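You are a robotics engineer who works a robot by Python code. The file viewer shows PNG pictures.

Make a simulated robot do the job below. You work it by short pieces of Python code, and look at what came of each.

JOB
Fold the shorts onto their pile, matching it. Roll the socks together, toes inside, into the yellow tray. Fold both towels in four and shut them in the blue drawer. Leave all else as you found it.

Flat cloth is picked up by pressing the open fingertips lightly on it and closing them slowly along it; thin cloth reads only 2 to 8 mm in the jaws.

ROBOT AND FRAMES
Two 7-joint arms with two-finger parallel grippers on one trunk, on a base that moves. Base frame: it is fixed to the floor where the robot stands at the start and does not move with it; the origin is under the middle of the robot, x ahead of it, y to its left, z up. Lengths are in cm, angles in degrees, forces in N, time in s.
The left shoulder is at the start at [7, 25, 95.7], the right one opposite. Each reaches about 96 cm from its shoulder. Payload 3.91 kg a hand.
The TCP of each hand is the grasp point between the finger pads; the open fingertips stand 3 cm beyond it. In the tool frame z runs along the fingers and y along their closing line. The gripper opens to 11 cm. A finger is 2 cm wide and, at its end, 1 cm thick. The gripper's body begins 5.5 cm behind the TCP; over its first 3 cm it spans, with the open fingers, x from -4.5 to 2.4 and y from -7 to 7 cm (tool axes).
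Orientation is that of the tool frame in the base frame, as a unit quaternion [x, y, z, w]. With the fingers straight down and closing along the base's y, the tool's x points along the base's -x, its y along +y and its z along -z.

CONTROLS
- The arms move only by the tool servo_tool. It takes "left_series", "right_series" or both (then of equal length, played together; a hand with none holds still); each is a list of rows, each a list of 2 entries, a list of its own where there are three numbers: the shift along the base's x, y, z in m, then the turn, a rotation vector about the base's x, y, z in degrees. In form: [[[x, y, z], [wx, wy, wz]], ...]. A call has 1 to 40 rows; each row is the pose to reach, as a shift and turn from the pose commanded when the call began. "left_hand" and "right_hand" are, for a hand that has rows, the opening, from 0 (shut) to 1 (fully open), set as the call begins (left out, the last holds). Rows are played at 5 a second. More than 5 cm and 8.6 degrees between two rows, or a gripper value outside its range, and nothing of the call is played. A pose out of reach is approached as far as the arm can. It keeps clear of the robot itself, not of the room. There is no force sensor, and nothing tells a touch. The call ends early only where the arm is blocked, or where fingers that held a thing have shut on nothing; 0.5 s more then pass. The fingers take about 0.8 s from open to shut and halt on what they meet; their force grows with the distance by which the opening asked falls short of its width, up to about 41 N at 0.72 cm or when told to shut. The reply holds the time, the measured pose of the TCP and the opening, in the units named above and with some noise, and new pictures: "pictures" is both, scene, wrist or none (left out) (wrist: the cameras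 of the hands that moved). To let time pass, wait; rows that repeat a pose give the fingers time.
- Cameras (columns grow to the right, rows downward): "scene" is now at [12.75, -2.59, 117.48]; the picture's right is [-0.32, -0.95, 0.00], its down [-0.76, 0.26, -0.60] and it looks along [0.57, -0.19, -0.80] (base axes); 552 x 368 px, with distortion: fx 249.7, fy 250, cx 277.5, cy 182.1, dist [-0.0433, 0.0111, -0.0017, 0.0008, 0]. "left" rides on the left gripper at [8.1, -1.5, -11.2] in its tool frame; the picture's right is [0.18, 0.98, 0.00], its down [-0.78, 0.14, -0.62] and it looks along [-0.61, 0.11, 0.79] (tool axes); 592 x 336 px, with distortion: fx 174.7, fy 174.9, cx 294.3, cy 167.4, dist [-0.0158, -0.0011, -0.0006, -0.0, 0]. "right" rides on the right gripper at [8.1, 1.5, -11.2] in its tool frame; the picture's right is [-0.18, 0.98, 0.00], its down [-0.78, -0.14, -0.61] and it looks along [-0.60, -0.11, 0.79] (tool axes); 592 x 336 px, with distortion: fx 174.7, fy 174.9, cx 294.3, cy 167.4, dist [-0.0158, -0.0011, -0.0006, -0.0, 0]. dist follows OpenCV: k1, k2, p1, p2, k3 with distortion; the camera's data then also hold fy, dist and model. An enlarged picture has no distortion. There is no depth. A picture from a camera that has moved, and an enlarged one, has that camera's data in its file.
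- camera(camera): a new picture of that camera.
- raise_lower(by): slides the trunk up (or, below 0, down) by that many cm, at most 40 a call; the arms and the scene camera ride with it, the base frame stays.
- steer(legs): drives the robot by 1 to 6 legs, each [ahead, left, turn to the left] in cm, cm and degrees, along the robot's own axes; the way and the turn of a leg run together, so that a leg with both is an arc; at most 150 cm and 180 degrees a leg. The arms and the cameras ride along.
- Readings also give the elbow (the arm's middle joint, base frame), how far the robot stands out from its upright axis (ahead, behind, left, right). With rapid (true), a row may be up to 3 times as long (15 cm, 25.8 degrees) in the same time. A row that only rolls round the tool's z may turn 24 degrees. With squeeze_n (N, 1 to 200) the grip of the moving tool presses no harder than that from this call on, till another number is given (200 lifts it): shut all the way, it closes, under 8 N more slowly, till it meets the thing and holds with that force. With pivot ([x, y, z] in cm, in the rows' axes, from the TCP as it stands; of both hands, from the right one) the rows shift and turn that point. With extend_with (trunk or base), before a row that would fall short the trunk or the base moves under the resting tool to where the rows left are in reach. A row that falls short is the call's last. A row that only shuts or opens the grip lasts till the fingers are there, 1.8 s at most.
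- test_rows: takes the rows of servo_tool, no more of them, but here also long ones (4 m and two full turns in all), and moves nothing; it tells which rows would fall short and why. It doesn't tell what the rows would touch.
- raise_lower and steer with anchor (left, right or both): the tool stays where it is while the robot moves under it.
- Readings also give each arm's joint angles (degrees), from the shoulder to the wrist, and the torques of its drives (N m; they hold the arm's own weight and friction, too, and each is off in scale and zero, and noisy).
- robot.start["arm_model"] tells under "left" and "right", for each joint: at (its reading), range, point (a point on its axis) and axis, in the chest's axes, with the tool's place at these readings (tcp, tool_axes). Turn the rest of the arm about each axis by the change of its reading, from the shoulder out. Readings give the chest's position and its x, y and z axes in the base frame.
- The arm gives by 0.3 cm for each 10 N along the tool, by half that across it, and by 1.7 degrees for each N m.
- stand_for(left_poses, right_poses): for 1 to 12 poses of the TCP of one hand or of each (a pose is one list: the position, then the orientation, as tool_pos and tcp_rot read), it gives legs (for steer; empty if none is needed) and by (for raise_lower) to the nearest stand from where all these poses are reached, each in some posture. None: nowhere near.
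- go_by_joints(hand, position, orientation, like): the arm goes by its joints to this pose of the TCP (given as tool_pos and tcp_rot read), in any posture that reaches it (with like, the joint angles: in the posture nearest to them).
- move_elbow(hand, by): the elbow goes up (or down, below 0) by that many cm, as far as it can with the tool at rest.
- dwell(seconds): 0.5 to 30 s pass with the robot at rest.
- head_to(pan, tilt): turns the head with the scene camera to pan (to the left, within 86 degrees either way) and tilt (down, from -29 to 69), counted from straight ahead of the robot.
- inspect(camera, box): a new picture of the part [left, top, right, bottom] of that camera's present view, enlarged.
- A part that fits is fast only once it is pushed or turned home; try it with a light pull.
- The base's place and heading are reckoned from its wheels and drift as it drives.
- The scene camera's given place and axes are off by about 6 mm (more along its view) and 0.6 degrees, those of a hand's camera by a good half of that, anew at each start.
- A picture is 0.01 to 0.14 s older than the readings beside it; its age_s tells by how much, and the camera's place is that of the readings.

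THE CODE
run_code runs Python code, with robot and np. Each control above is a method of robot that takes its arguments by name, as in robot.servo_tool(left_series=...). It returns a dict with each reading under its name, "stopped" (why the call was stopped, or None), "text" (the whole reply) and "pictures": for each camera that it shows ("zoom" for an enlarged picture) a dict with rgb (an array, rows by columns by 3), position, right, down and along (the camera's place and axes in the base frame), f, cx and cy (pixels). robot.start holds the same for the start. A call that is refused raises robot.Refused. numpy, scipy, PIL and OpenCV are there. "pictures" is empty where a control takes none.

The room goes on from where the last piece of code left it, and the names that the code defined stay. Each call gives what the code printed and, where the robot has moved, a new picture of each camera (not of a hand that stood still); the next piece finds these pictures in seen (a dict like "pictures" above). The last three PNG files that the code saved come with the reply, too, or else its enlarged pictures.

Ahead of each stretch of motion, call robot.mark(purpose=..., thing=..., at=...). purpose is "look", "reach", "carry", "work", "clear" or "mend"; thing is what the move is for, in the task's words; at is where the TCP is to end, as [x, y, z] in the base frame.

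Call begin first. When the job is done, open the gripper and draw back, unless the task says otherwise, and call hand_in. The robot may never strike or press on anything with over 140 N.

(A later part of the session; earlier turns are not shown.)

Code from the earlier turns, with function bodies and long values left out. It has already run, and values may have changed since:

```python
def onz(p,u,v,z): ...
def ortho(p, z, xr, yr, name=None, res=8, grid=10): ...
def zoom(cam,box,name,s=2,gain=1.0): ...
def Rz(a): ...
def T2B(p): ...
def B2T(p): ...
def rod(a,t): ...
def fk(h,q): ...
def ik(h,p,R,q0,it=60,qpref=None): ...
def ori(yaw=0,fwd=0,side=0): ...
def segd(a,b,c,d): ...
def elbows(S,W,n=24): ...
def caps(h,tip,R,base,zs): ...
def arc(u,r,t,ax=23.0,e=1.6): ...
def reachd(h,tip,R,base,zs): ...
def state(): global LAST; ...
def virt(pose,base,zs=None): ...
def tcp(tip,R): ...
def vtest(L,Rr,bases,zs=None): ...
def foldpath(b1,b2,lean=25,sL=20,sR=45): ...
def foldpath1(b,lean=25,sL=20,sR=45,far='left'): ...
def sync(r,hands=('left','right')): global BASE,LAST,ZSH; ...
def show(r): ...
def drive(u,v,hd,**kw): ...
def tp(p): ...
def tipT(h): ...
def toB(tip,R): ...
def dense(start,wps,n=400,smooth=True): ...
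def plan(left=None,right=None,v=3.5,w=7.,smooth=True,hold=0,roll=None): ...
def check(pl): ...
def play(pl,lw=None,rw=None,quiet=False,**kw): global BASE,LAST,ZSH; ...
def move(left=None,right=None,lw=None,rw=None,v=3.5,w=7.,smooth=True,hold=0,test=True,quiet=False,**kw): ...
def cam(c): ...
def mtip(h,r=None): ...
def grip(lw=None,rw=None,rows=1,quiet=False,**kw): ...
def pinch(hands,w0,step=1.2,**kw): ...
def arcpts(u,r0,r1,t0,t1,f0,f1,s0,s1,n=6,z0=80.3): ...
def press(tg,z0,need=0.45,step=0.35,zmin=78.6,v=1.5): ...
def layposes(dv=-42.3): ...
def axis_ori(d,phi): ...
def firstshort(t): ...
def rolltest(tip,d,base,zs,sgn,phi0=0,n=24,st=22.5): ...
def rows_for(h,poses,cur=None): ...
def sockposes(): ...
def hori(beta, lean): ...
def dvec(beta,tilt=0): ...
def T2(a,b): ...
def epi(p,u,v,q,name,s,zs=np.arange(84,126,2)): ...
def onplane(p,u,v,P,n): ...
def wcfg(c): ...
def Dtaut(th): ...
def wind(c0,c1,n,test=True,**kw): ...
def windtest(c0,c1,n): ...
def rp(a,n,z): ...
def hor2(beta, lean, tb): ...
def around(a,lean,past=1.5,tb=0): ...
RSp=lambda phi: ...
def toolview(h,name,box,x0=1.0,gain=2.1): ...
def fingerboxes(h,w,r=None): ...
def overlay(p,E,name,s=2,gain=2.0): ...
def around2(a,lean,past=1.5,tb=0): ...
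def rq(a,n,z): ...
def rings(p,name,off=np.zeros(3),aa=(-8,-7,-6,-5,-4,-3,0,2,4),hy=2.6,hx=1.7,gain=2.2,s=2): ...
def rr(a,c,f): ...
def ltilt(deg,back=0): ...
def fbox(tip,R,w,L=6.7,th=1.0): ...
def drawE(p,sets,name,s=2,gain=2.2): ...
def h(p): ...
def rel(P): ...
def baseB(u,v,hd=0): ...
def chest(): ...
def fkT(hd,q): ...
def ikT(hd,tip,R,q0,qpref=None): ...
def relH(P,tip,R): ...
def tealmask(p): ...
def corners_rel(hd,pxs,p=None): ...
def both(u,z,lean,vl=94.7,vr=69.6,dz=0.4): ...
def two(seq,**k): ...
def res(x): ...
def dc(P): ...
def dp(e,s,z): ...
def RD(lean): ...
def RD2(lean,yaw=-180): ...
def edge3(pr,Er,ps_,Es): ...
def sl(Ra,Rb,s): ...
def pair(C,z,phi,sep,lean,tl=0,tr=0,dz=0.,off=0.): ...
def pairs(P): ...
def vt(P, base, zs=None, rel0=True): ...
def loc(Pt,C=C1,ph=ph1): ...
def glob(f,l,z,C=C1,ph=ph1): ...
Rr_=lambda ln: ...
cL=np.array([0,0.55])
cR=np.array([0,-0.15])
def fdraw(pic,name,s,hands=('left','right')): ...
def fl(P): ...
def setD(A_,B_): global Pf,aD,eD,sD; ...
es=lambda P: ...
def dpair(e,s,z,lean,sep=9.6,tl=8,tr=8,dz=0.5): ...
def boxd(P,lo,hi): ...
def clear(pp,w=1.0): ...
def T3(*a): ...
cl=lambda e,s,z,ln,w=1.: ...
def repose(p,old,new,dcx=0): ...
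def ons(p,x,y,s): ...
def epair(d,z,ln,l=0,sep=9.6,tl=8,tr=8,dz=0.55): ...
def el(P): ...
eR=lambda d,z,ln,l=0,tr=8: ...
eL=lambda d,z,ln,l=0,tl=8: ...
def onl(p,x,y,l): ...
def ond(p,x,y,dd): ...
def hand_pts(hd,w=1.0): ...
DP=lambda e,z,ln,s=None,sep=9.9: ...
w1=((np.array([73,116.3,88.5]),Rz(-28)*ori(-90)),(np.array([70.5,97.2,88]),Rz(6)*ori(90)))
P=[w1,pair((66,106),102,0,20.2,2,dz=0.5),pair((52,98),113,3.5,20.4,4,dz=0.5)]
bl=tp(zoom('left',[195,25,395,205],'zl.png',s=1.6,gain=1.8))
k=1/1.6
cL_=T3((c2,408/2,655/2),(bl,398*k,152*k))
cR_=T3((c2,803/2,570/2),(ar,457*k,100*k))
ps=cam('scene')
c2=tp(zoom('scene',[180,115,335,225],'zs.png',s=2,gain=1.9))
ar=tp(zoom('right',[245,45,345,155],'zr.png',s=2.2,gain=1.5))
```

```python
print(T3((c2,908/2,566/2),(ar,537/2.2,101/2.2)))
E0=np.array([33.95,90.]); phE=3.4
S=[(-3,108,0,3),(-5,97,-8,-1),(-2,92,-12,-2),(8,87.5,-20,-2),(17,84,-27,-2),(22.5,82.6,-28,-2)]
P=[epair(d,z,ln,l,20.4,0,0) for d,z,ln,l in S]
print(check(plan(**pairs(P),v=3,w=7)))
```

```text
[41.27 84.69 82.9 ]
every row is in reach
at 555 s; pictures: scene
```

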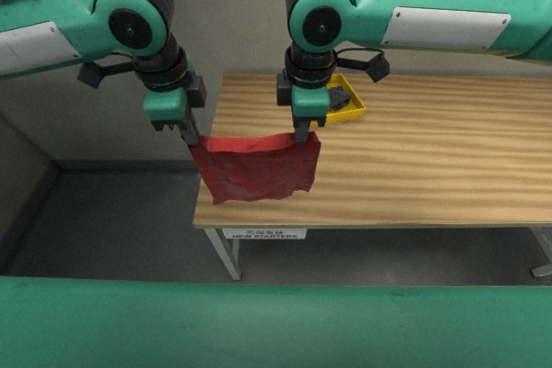

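```python
S=[(-5,109,0,3),(-5.5,99,-8,-1),(-2,93,-12,-2),(8,87.5,-20,-2),(17,84,-27,-2),(24,82.6,-28,-2)]
P=[epair(d,z,ln,l,20.4,0,0) for d,z,ln,l in S]
robot.mark(purpose="work",thing="red towel",at=list(T2B([58,88,82.6])))
r=move(**pairs(P),v=3,w=7)
ps=cam('scene'); ortho(ps,80,(25,75),(62,115),'o.png',res=18,grid=5); c2=tp(zoom('scene',[215,140,355,240],'zs.png',s=2,gain=1.7))
```

```text
t 560.3 stop=None base(T) [-9.24 90.24] hd 3.3 zs 125.2
 left tip(T) [57.64 99.47 83.09] err [ 0.21 -0.14 -0.06] 0.3deg w 0.40 q [73, -4, -93, 23, 97, -98, -62]
 right tip(T) [58.57 79.24 82.47] err [-0.06 -0.   -0.13] 0.1deg w 0.56 q [75, 10, -99, 37, 102, -96, -63]
at 560 s; pictures: scene, right, left, o.png, zs.png
```

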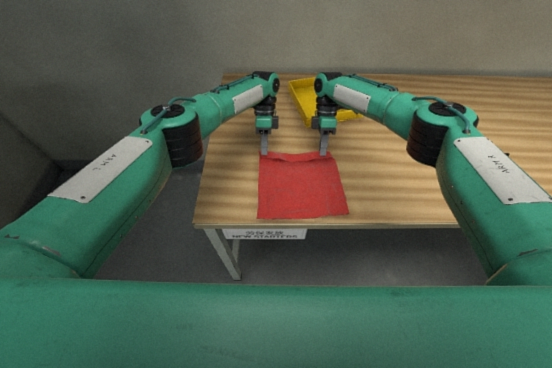

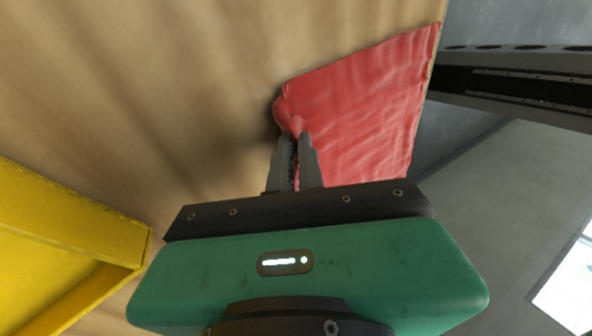

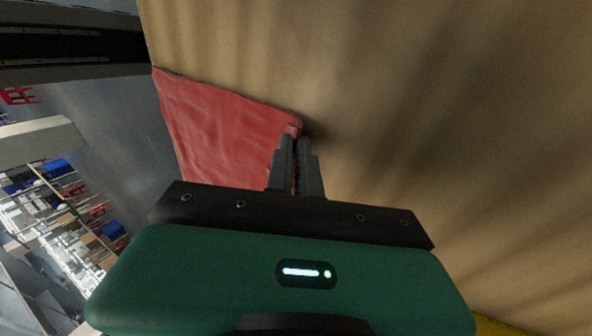

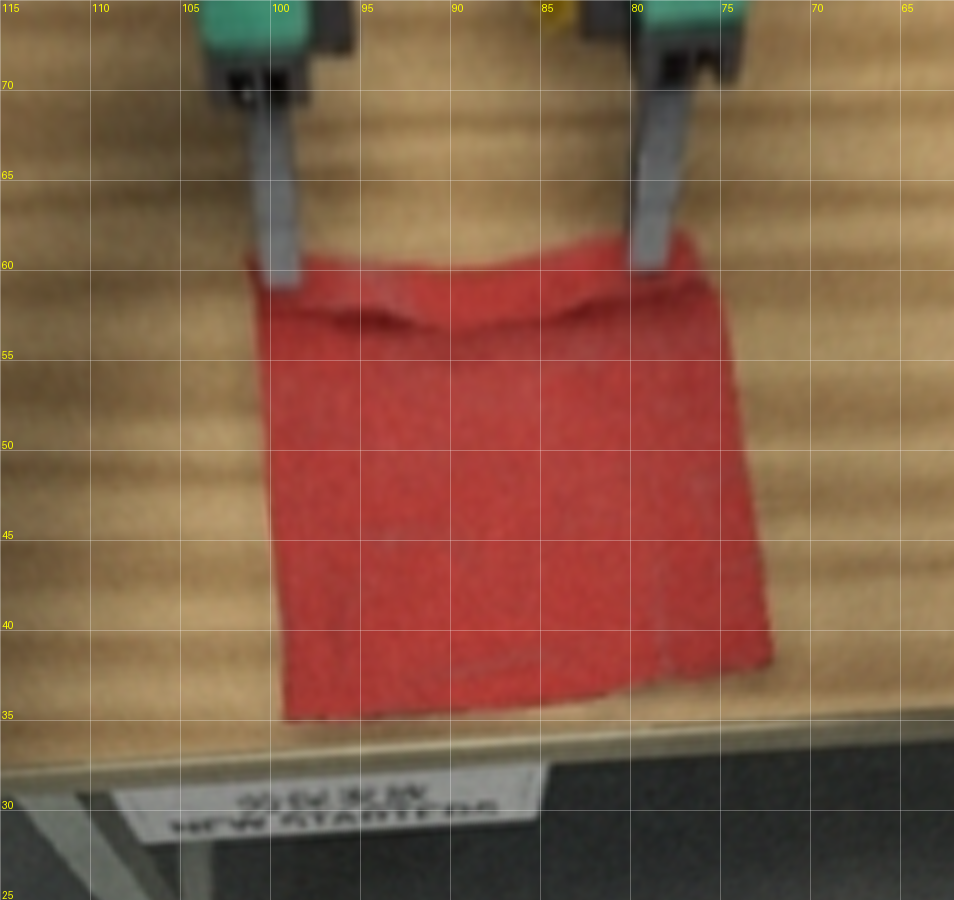

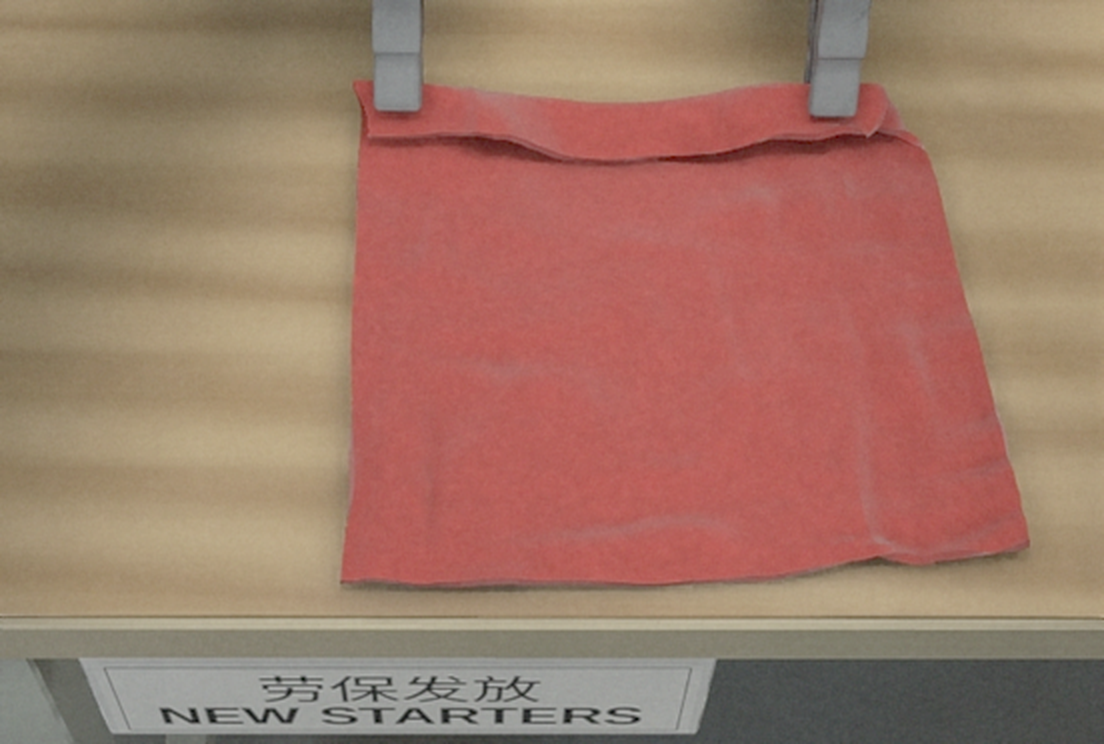

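```python
robot.mark(purpose="clear",thing="red towel",at=list(T2B([50,88,91])))
r=grip(lw=2.6,rw=2.6,squeeze_n=200,quiet=True)
r=move(**pairs([epair(24.3,88.5,-20,-2,21,0,0),epair(17,91,0,-3,28,0,0)]),lw=3.8,rw=3.8,v=3,w=7)
ps=cam('scene'); ortho(ps,80,(25,75),(62,115),'o.png',res=18,grid=5); c2=tp(zoom('scene',[215,130,365,235],'zs.png',s=2,gain=1.7))
```

```text
t 563.7 stop=None base(T) [-9.24 90.24] hd 3.3 zs 125.3
 left tip(T) [ 50.19 101.96  91.55] err [-0.06 -0.03  0.  ] 0.4deg w 3.84 q [83, 26, -97, 92, 83, -80, -23]
 right tip(T) [51.95 74.09 90.94] err [ 0.01  0.04 -0.06] 0.3deg w 3.76 q [85, 40, -101, 96, 84, -76, -32]
at 564 s; pictures: scene, right, left, o.png, zs.png
```

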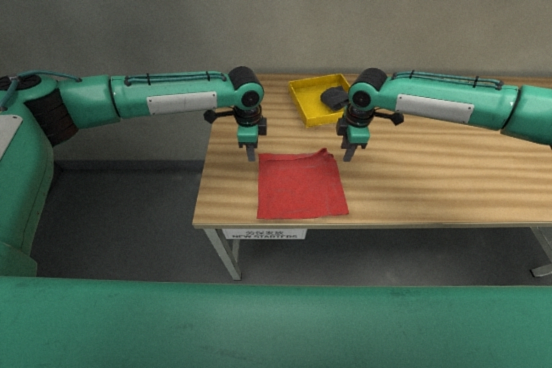

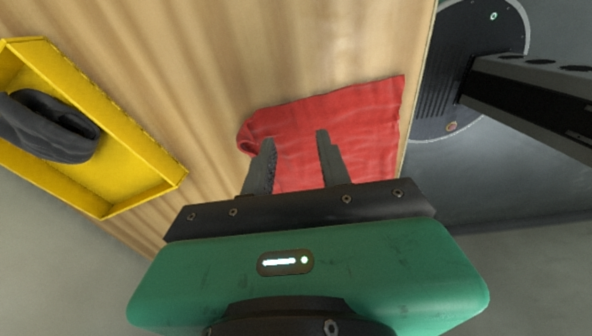

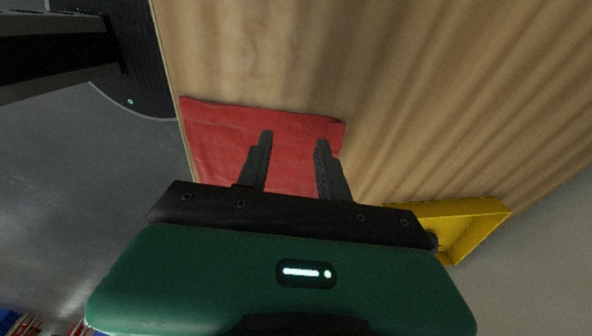

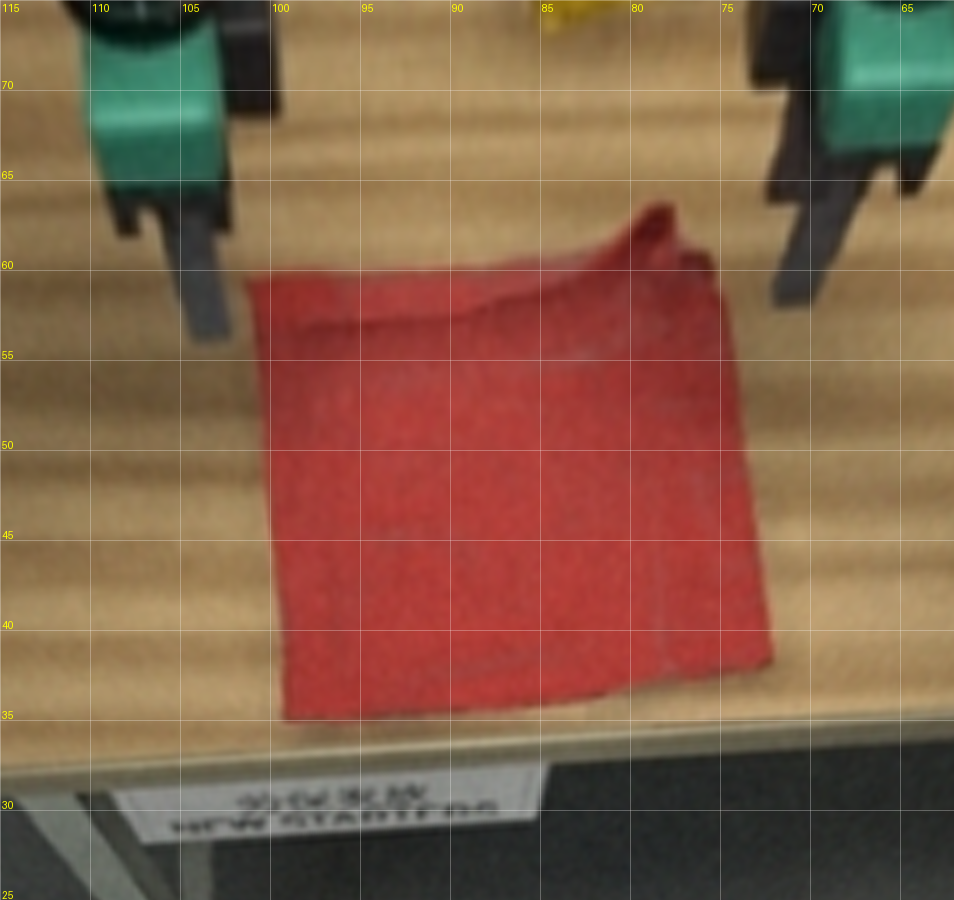

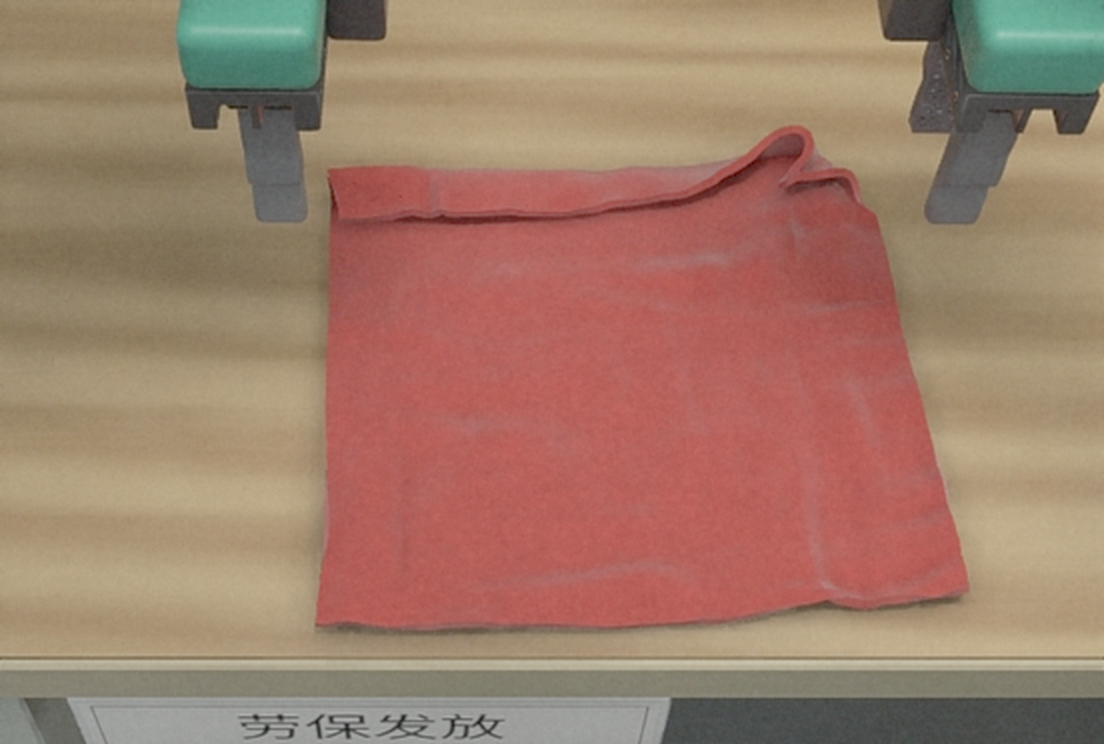

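```python
nL=onz(c2,316/2,625/2,79.9)[:2]; nR=onz(c2,969/2,592/2,80.1)[:2]; fLp=onz(c2,329/2,250/2,80.0)[:2]; fRp=onz(c2,886/2,255/2,80.1)[:2]
print(nL,nR,np.linalg.norm(nL-nR),fLp,fRp)
uL=(fLp-nL)/np.linalg.norm(fLp-nL); uR=(fRp-nR)/np.linalg.norm(fRp-nR)
gL=nL+14.15*uL+1.6*np.array([uL[1],-uL[0]]); gR=nR+14.1*uR+1.7*np.array([-uR[1],uR[0]])
d=gL-gR; ph3=np.degrees(np.arctan2(-d[0],d[1])); print(gL,gR,ph3,np.linalg.norm(d))
(_,RgL),(_,RgR)=pair((0,0),0,ph3,0,0)
robot.mark(purpose="reach",thing="red towel",at=list(T2B([*gL,80.5])))
r=move(left=[([*(gL+cL),82.2],RgL)],right=[([*(gR+cR),81.8],RgR)],v=3,w=7)
bl=tp(zoom('left',[125,75,465,205],'zl.png',s=2,gain=1.7)); ar=tp(zoom('right',[125,75,465,205],'zr.png',s=2,gain=1.4)); c3=tp(zoom('scene',[215,130,365,235],'zs.png',s=2,gain=1.7)); fdraw(c3,'zs.png',2)
```

```text
[34.9  99.13] [38.02 71.97] 27.343821832320238 [ 54.37 100.63] [55.65 74.19]
[49.13 98.62] [51.8  75.42] 6.55461053594062 23.359686350510074
t 565.3 stop=None base(T) [-9.24 90.24] hd 3.3 zs 125.1
 left tip(T) [49.04 99.2  82.16] err [-0.09  0.03 -0.04] 0.1deg w 3.84 q [76, 21, -101, 87, 77, -73, -18]
 right tip(T) [51.73 75.3  81.71] err [-0.08  0.02 -0.09] 0.3deg w 3.76 q [78, 36, -104, 90, 79, -69, -35]
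at 565 s; pictures: scene, right, left, zl.png, zr.png, zs.png
```

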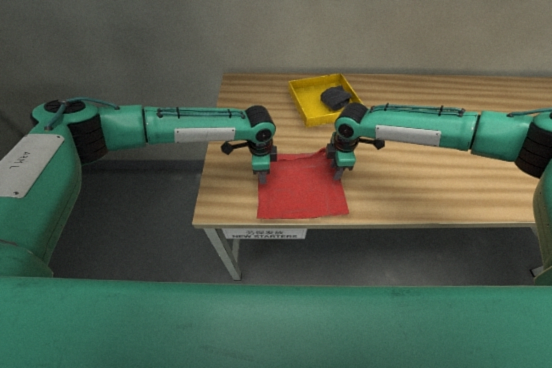

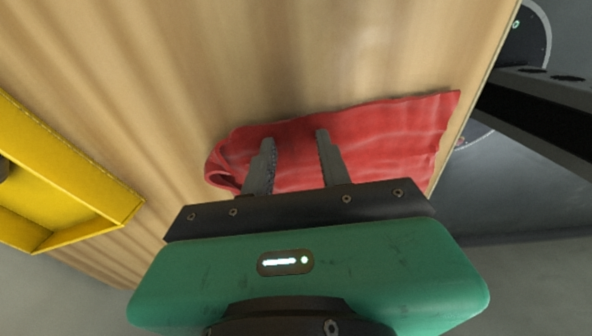

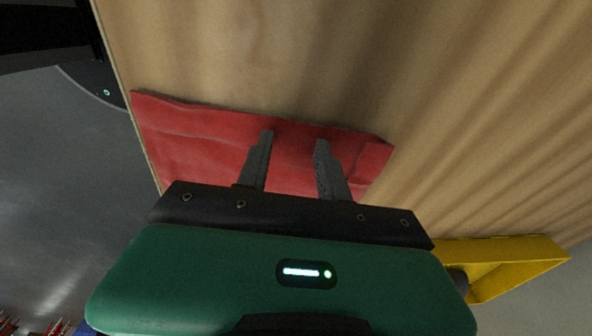

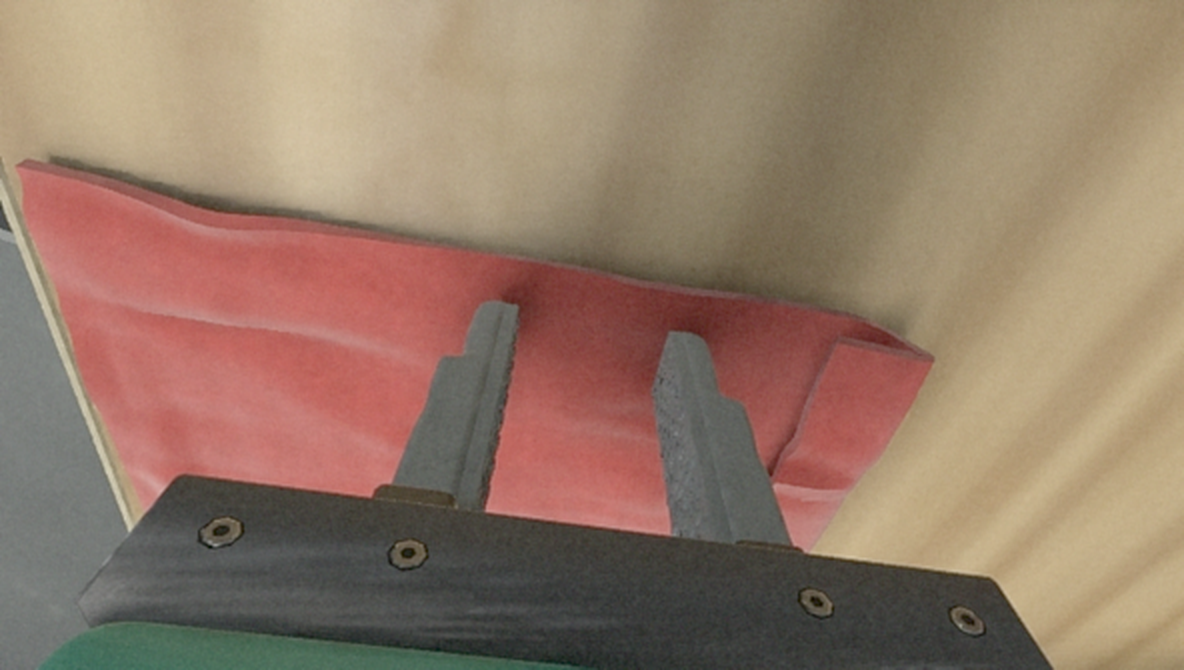

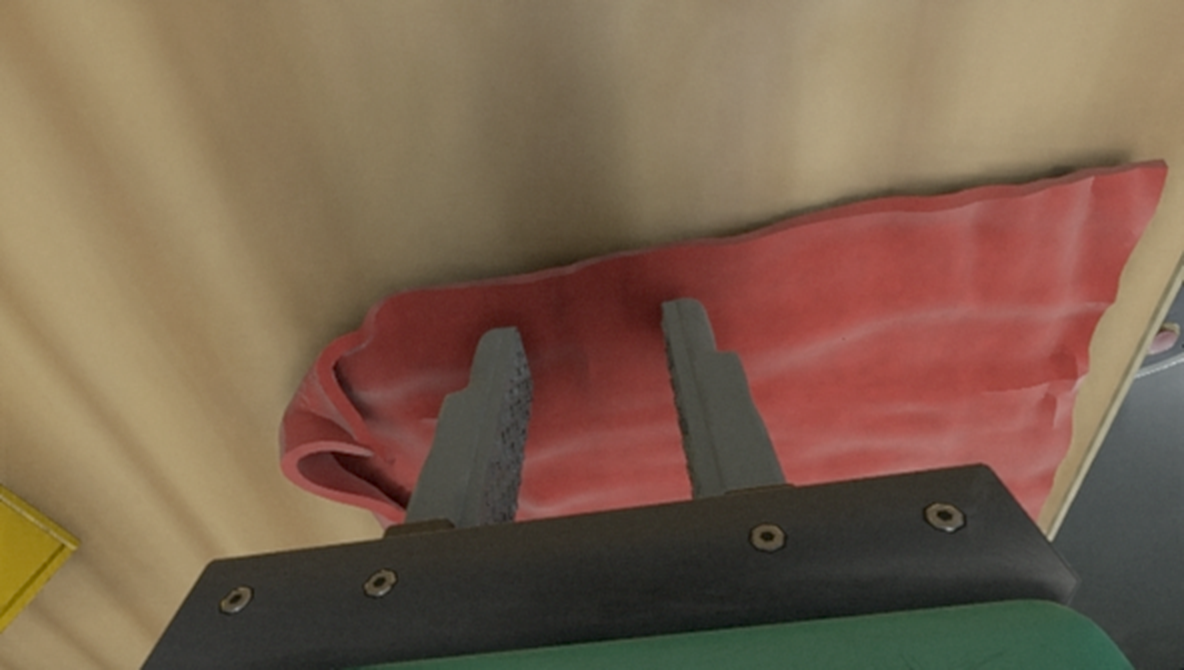

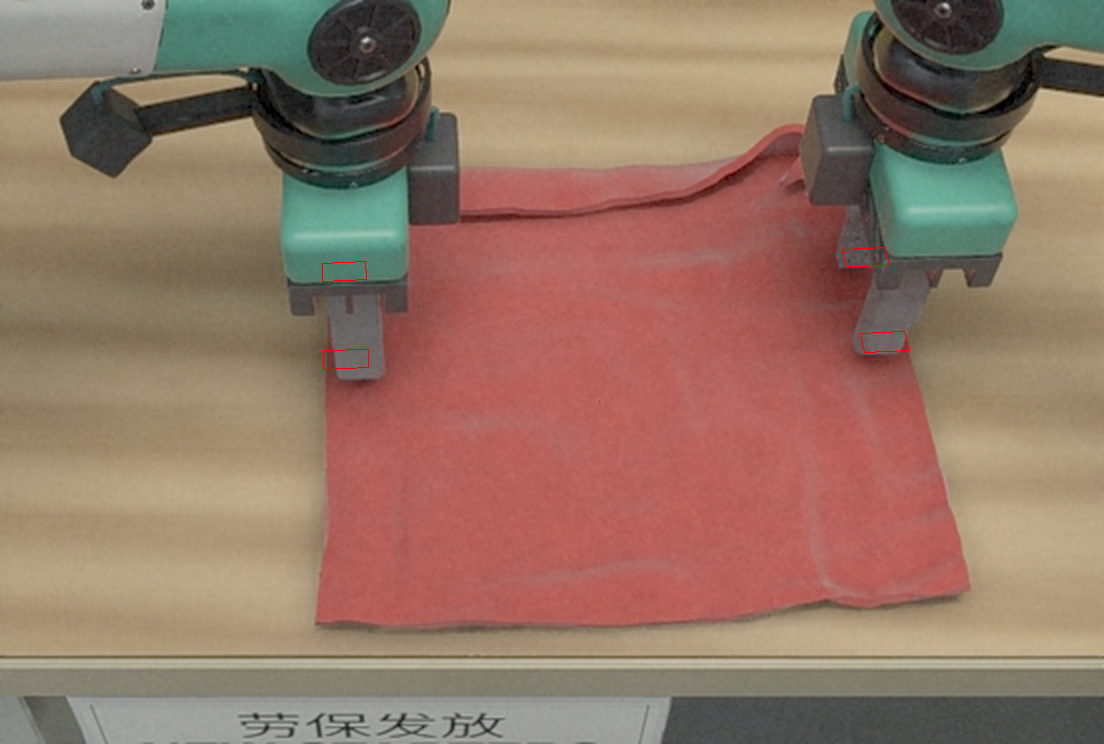

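```python
f3,l3=Rz(ph3).apply([[1,0,0],[0,1,0]])[:,:2]
rel=lambda P,hd:np.round([(P[:2]-mtip(hd)[:2])@f3,(P[:2]-mtip(hd)[:2])@l3],2)
for z in (80.6,81.0): print('L',z,rel(onz(bl,17/2,166/2,z),'left'),rel(onz(bl,600/2,275/2,z),'left'),rel(onz(bl,933/2,358/2,z+0.7),'left'),rel(onz(bl,840/2,340/2,z+0.7),'left'))
for z in (79.9,80.3): print('R',z,rel(onz(ar,1167/2,163/2,z),'right'),rel(onz(ar,590/2,260/2,z),'right'),rel(onz(ar,378/2,305/2,z),'right'))
```

```text
L 80.6 [-14.89   1.68] [0.06 1.45] [10.13  0.96] [7.18 1.04]
L 81.0 [-14.55   1.84] [0.02 1.62] [9.82 1.15] [6.95 1.23]
R 79.9 [-15.02  -1.6 ] [-0.33 -1.73] [ 5.99 -1.5 ]
R 80.3 [-14.68  -1.76] [-0.36 -1.89] [ 5.8  -1.67]
at 565 s; pictures: none, as the robot has not moved
```

```python
pL_=gL+cL-0.3*f3; pR_=gR+cR-0.4*f3
r=press({'left':(*pL_,RgL),'right':(*pR_,RgR)},{'left':80.0,'right':79.5})
r=grip(lw=0,rw=0,squeeze_n=7.5,quiet=True); print(r['left_gripper_width'],r['right_gripper_width'])
r=grip(lw=0,rw=0,squeeze_n=24,rows=1,quiet=True); print(r['left_gripper_width'],r['right_gripper_width'])
Cg=(pL_+pR_)/2; SEP=np.linalg.norm(pL_-pR_); C3=np.array([53.,84.]); phs=38
robot.mark(purpose="work",thing="red towel",at=list(T2B([58,88,96])))
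r=move(**pairs([pair(Cg,87,ph3,SEP+0.2,0,dz=0.55),pair(Cg+[2,0.5],95,ph3+5,SEP+0.6,0,dz=0.55),pair(C3,96.5,phs,SEP+0.7,0,dz=0.55,off=10)]),v=2.6,w=6)
bl=tp(zoom('left',[195,35,395,205],'zl.png',s=1.6,gain=1.7)); ar=tp(zoom('right',[195,35,395,205],'zr.png',s=1.6,gain=1.4)); c3=tp(zoom('scene',[215,85,365,190],'zs.png',s=2,gain=1.7))
```

```text
left cmd 80.00 at 80.51 lag 0.51 [16.62, -0.97, 4.37, 1.33]
right cmd 79.50 at 80.00 lag 0.50 [19.22, 2.71, 4.79, 1.27]
0.48 0.6
0.44 0.4
t 572.8 stop=None base(T) [-9.24 90.24] hd 3.3 zs 125.4
 left tip(T) [53.18 99.88 97.04] err [-0.07 -0.03 -0.01] 0.2deg w 0.44 q [85, 22, -92, 86, 86, -86, 9]
 right tip(T) [68.45 80.45 96.44] err [-0.03  0.03 -0.06] 0.5deg w 0.40 q [87, 17, -96, 53, 92, -83, -88]
at 573 s; pictures: scene, right, left, zl.png, zr.png, zs.png
```

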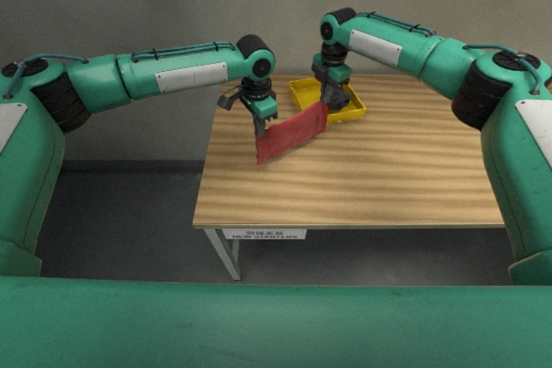

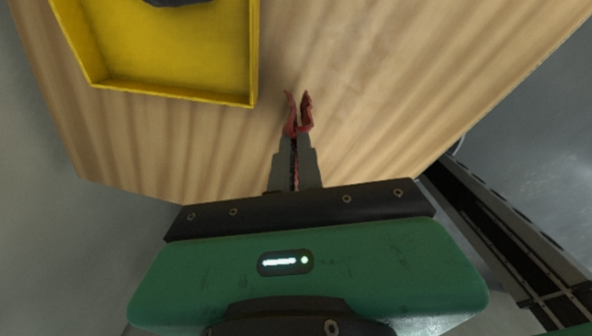

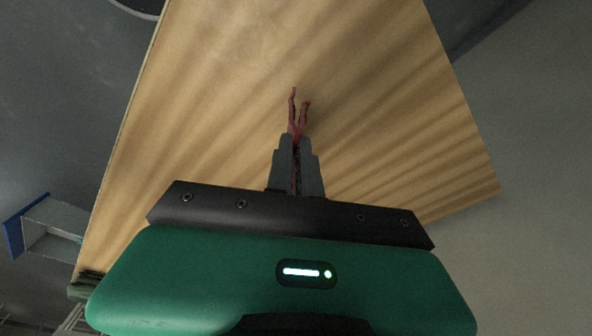

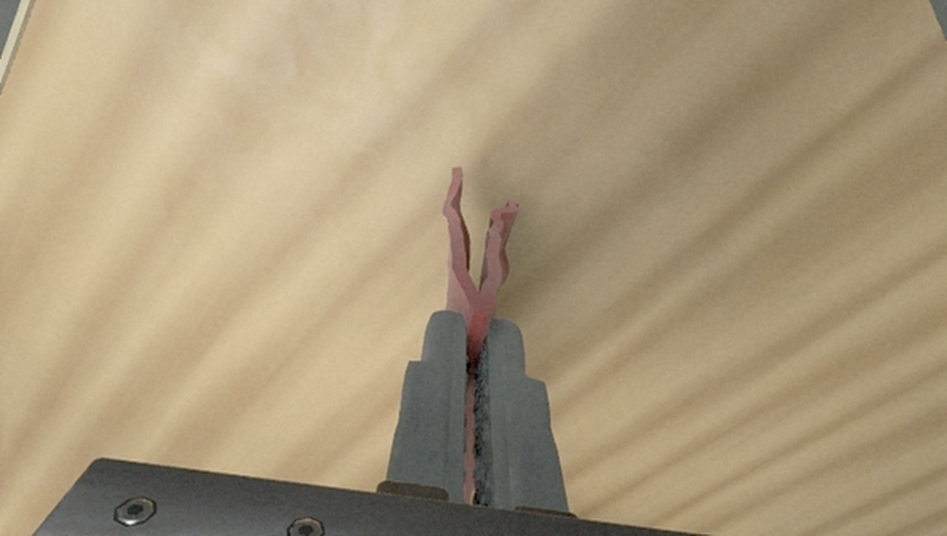

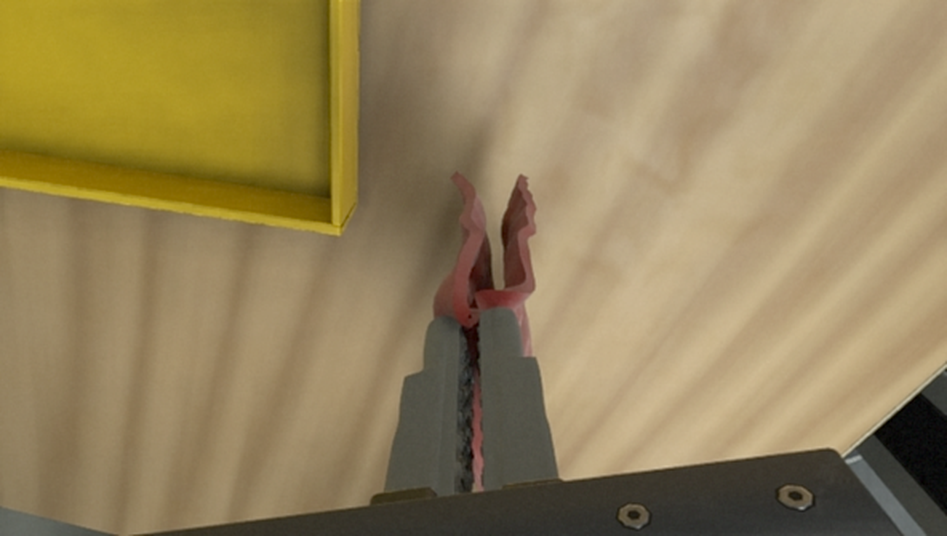

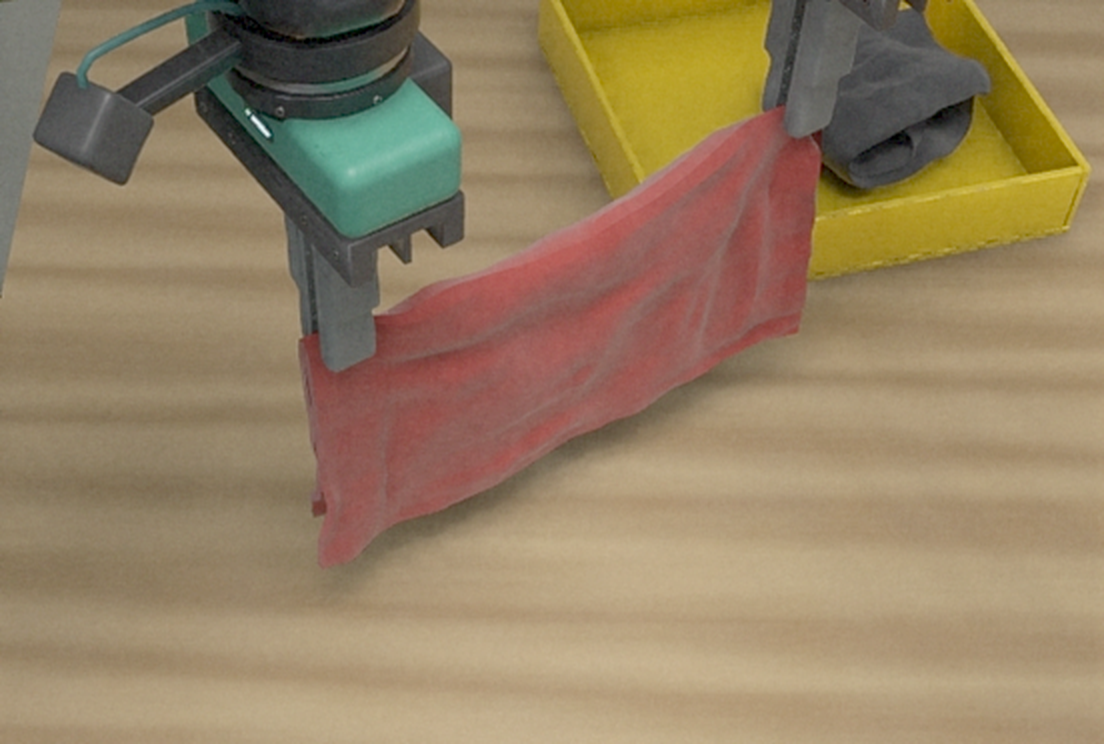

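```python
seq=[(9.6,93.6,0),(6.5,91,4),(2,87.8,22),(-2.5,84.3,42),(-6,82.1,52)]
P=[pair(C3,z,phs,SEP+0.7,ln,dz=0.5,off=o) for o,z,ln in seq]
r=move(**pairs(P),v=2.4,w=6)
bl=tp(zoom('left',[215,45,395,205],'zl.png',s=1.6,gain=1.7)); ar=tp(zoom('right',[195,45,375,205],'zr.png',s=1.6,gain=1.4)); c3=tp(zoom('scene',[225,125,375,230],'zs.png',s=2,gain=1.7))
```

```text
t 578.0 stop=None base(T) [-9.24 90.24] hd 3.3 zs 125.2
 left tip(T) [40.57 90.03 82.58] err [-0.08 -0.03 -0.02] 0.2deg w 0.40 q [75, -7, -122, 94, 43, -106, 58]
 right tip(T) [55.83 70.53 82.02] err [-0.05 -0.04 -0.08] 0.5deg w 0.40 q [52, 57, -86, 101, 30, -19, -49]
at 578 s; pictures: scene, right, left, zl.png, zr.png, zs.png
```

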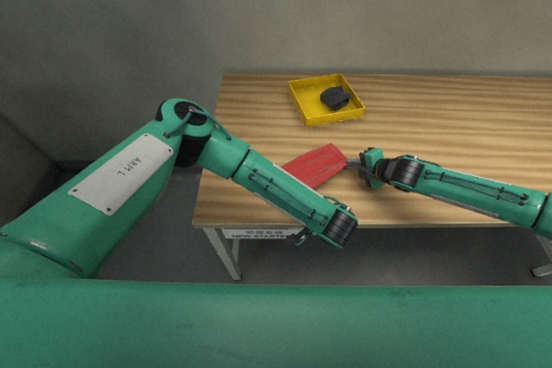

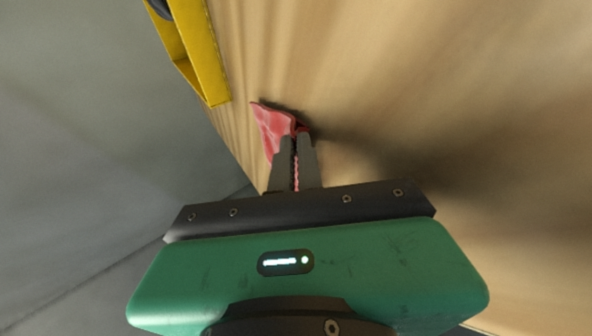

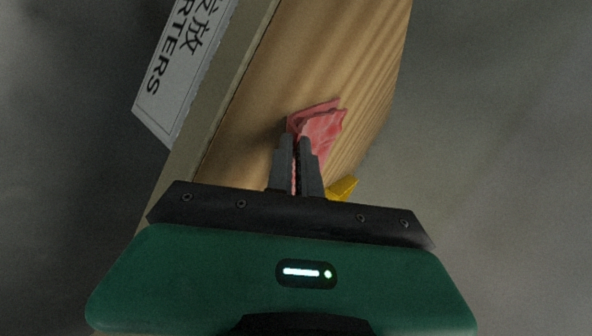

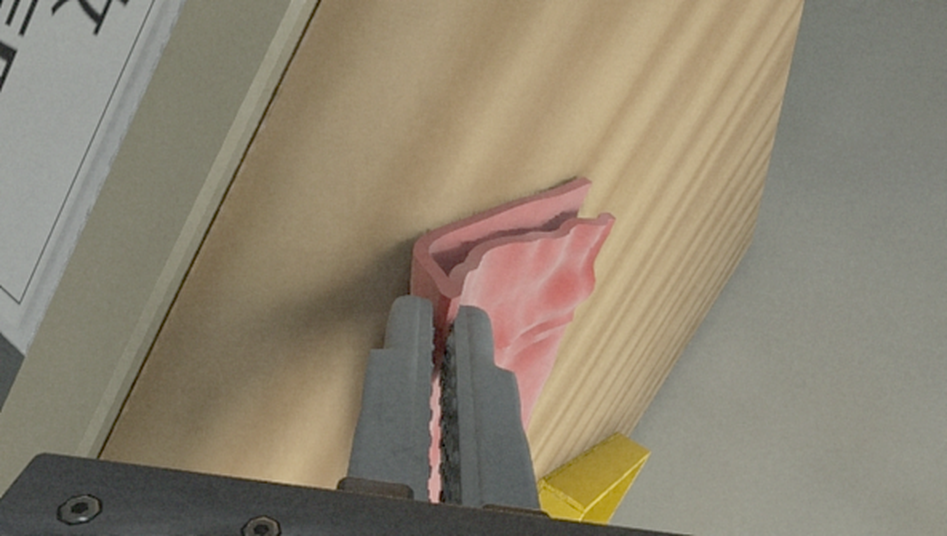

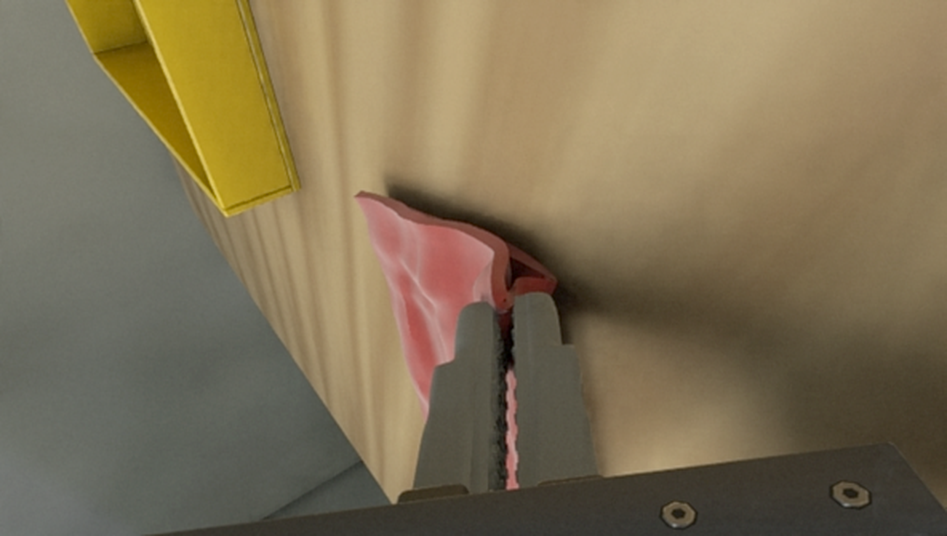

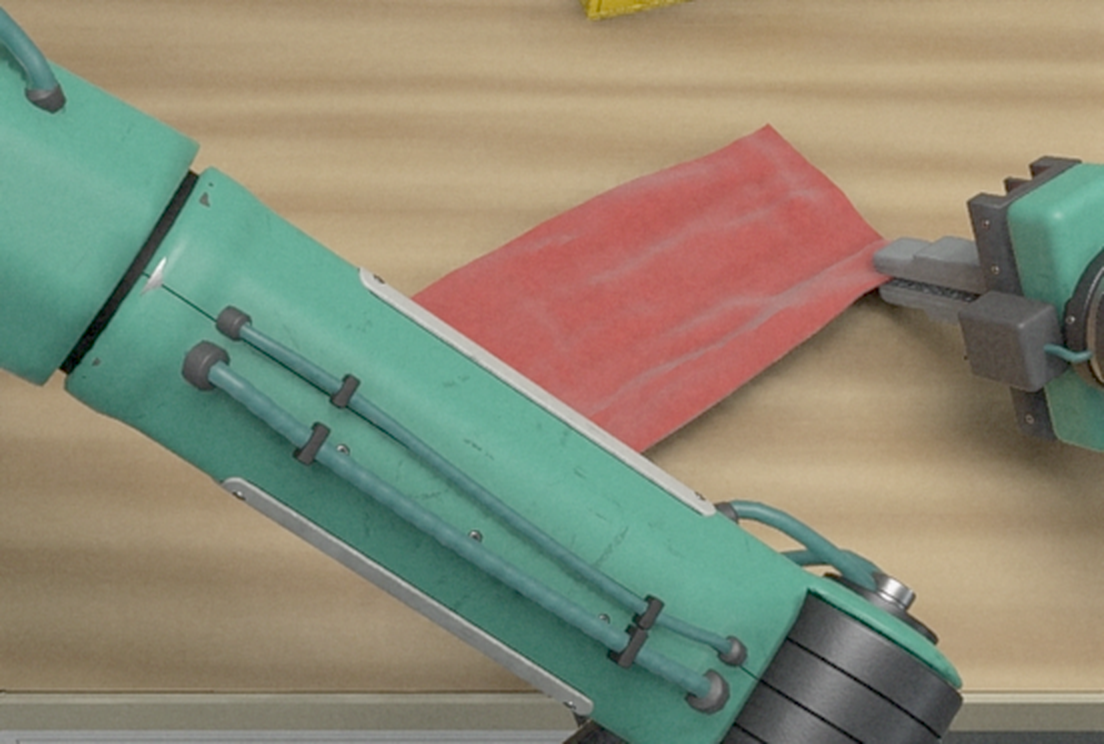

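```python
robot.mark(purpose="clear",thing="red towel",at=list(T2B([62,91,93])))
r=grip(lw=2.4,rw=2.4,squeeze_n=200,quiet=True)
(tl,Rl),(tr,Rr_0)=tipT('left'),tipT('right'); zl=Rl.apply([0,0,1]); zr=Rr_0.apply([0,0,1])
preL,preR=pair(C3,93,phs-90,22,0,8,8)
r=move(left=[(tl-3.5*zl+[0,0,0.3],Rl),(tl-4*zl+[2,1,7],sl(Rl,preL[1],0.3)),preL],
       right=[(tr-3.5*zr+[0,0,0.3],Rr_0),(tr-4*zr+[0,0,4],sl(Rr_0,preR[1],0.35)),(np.array([50,66,90.]),sl(Rr_0,preR[1],0.75))],v=3.5,w=8)
ps=cam('scene'); ortho(ps,80.3,(30,75),(60,110),'o.png',res=20,grid=5); c2=tp(zoom('scene',[235,125,375,225],'zs.png',s=2,gain=1.6))
bl=tp(zoom('left',[185,85,395,205],'zl.png',s=1.8,gain=1.7))
```

```text
t 582.7 stop=None base(T) [-9.24 90.24] hd 3.3 zs 125.3
 left tip(T) [61.67 90.83 92.95] err [ 0.01  0.05 -0.05] 0.3deg w 2.40 q [85, 0, -100, 47, 101, -81, -100]
 right tip(T) [50.   65.93 90.  ] err [-0.02 -0.08 -0.  ] 0.4deg w 2.40 q [58, 58, -73, 113, 58, -72, 0]
at 583 s; pictures: scene, right, left, o.png, zs.png, zl.png
```

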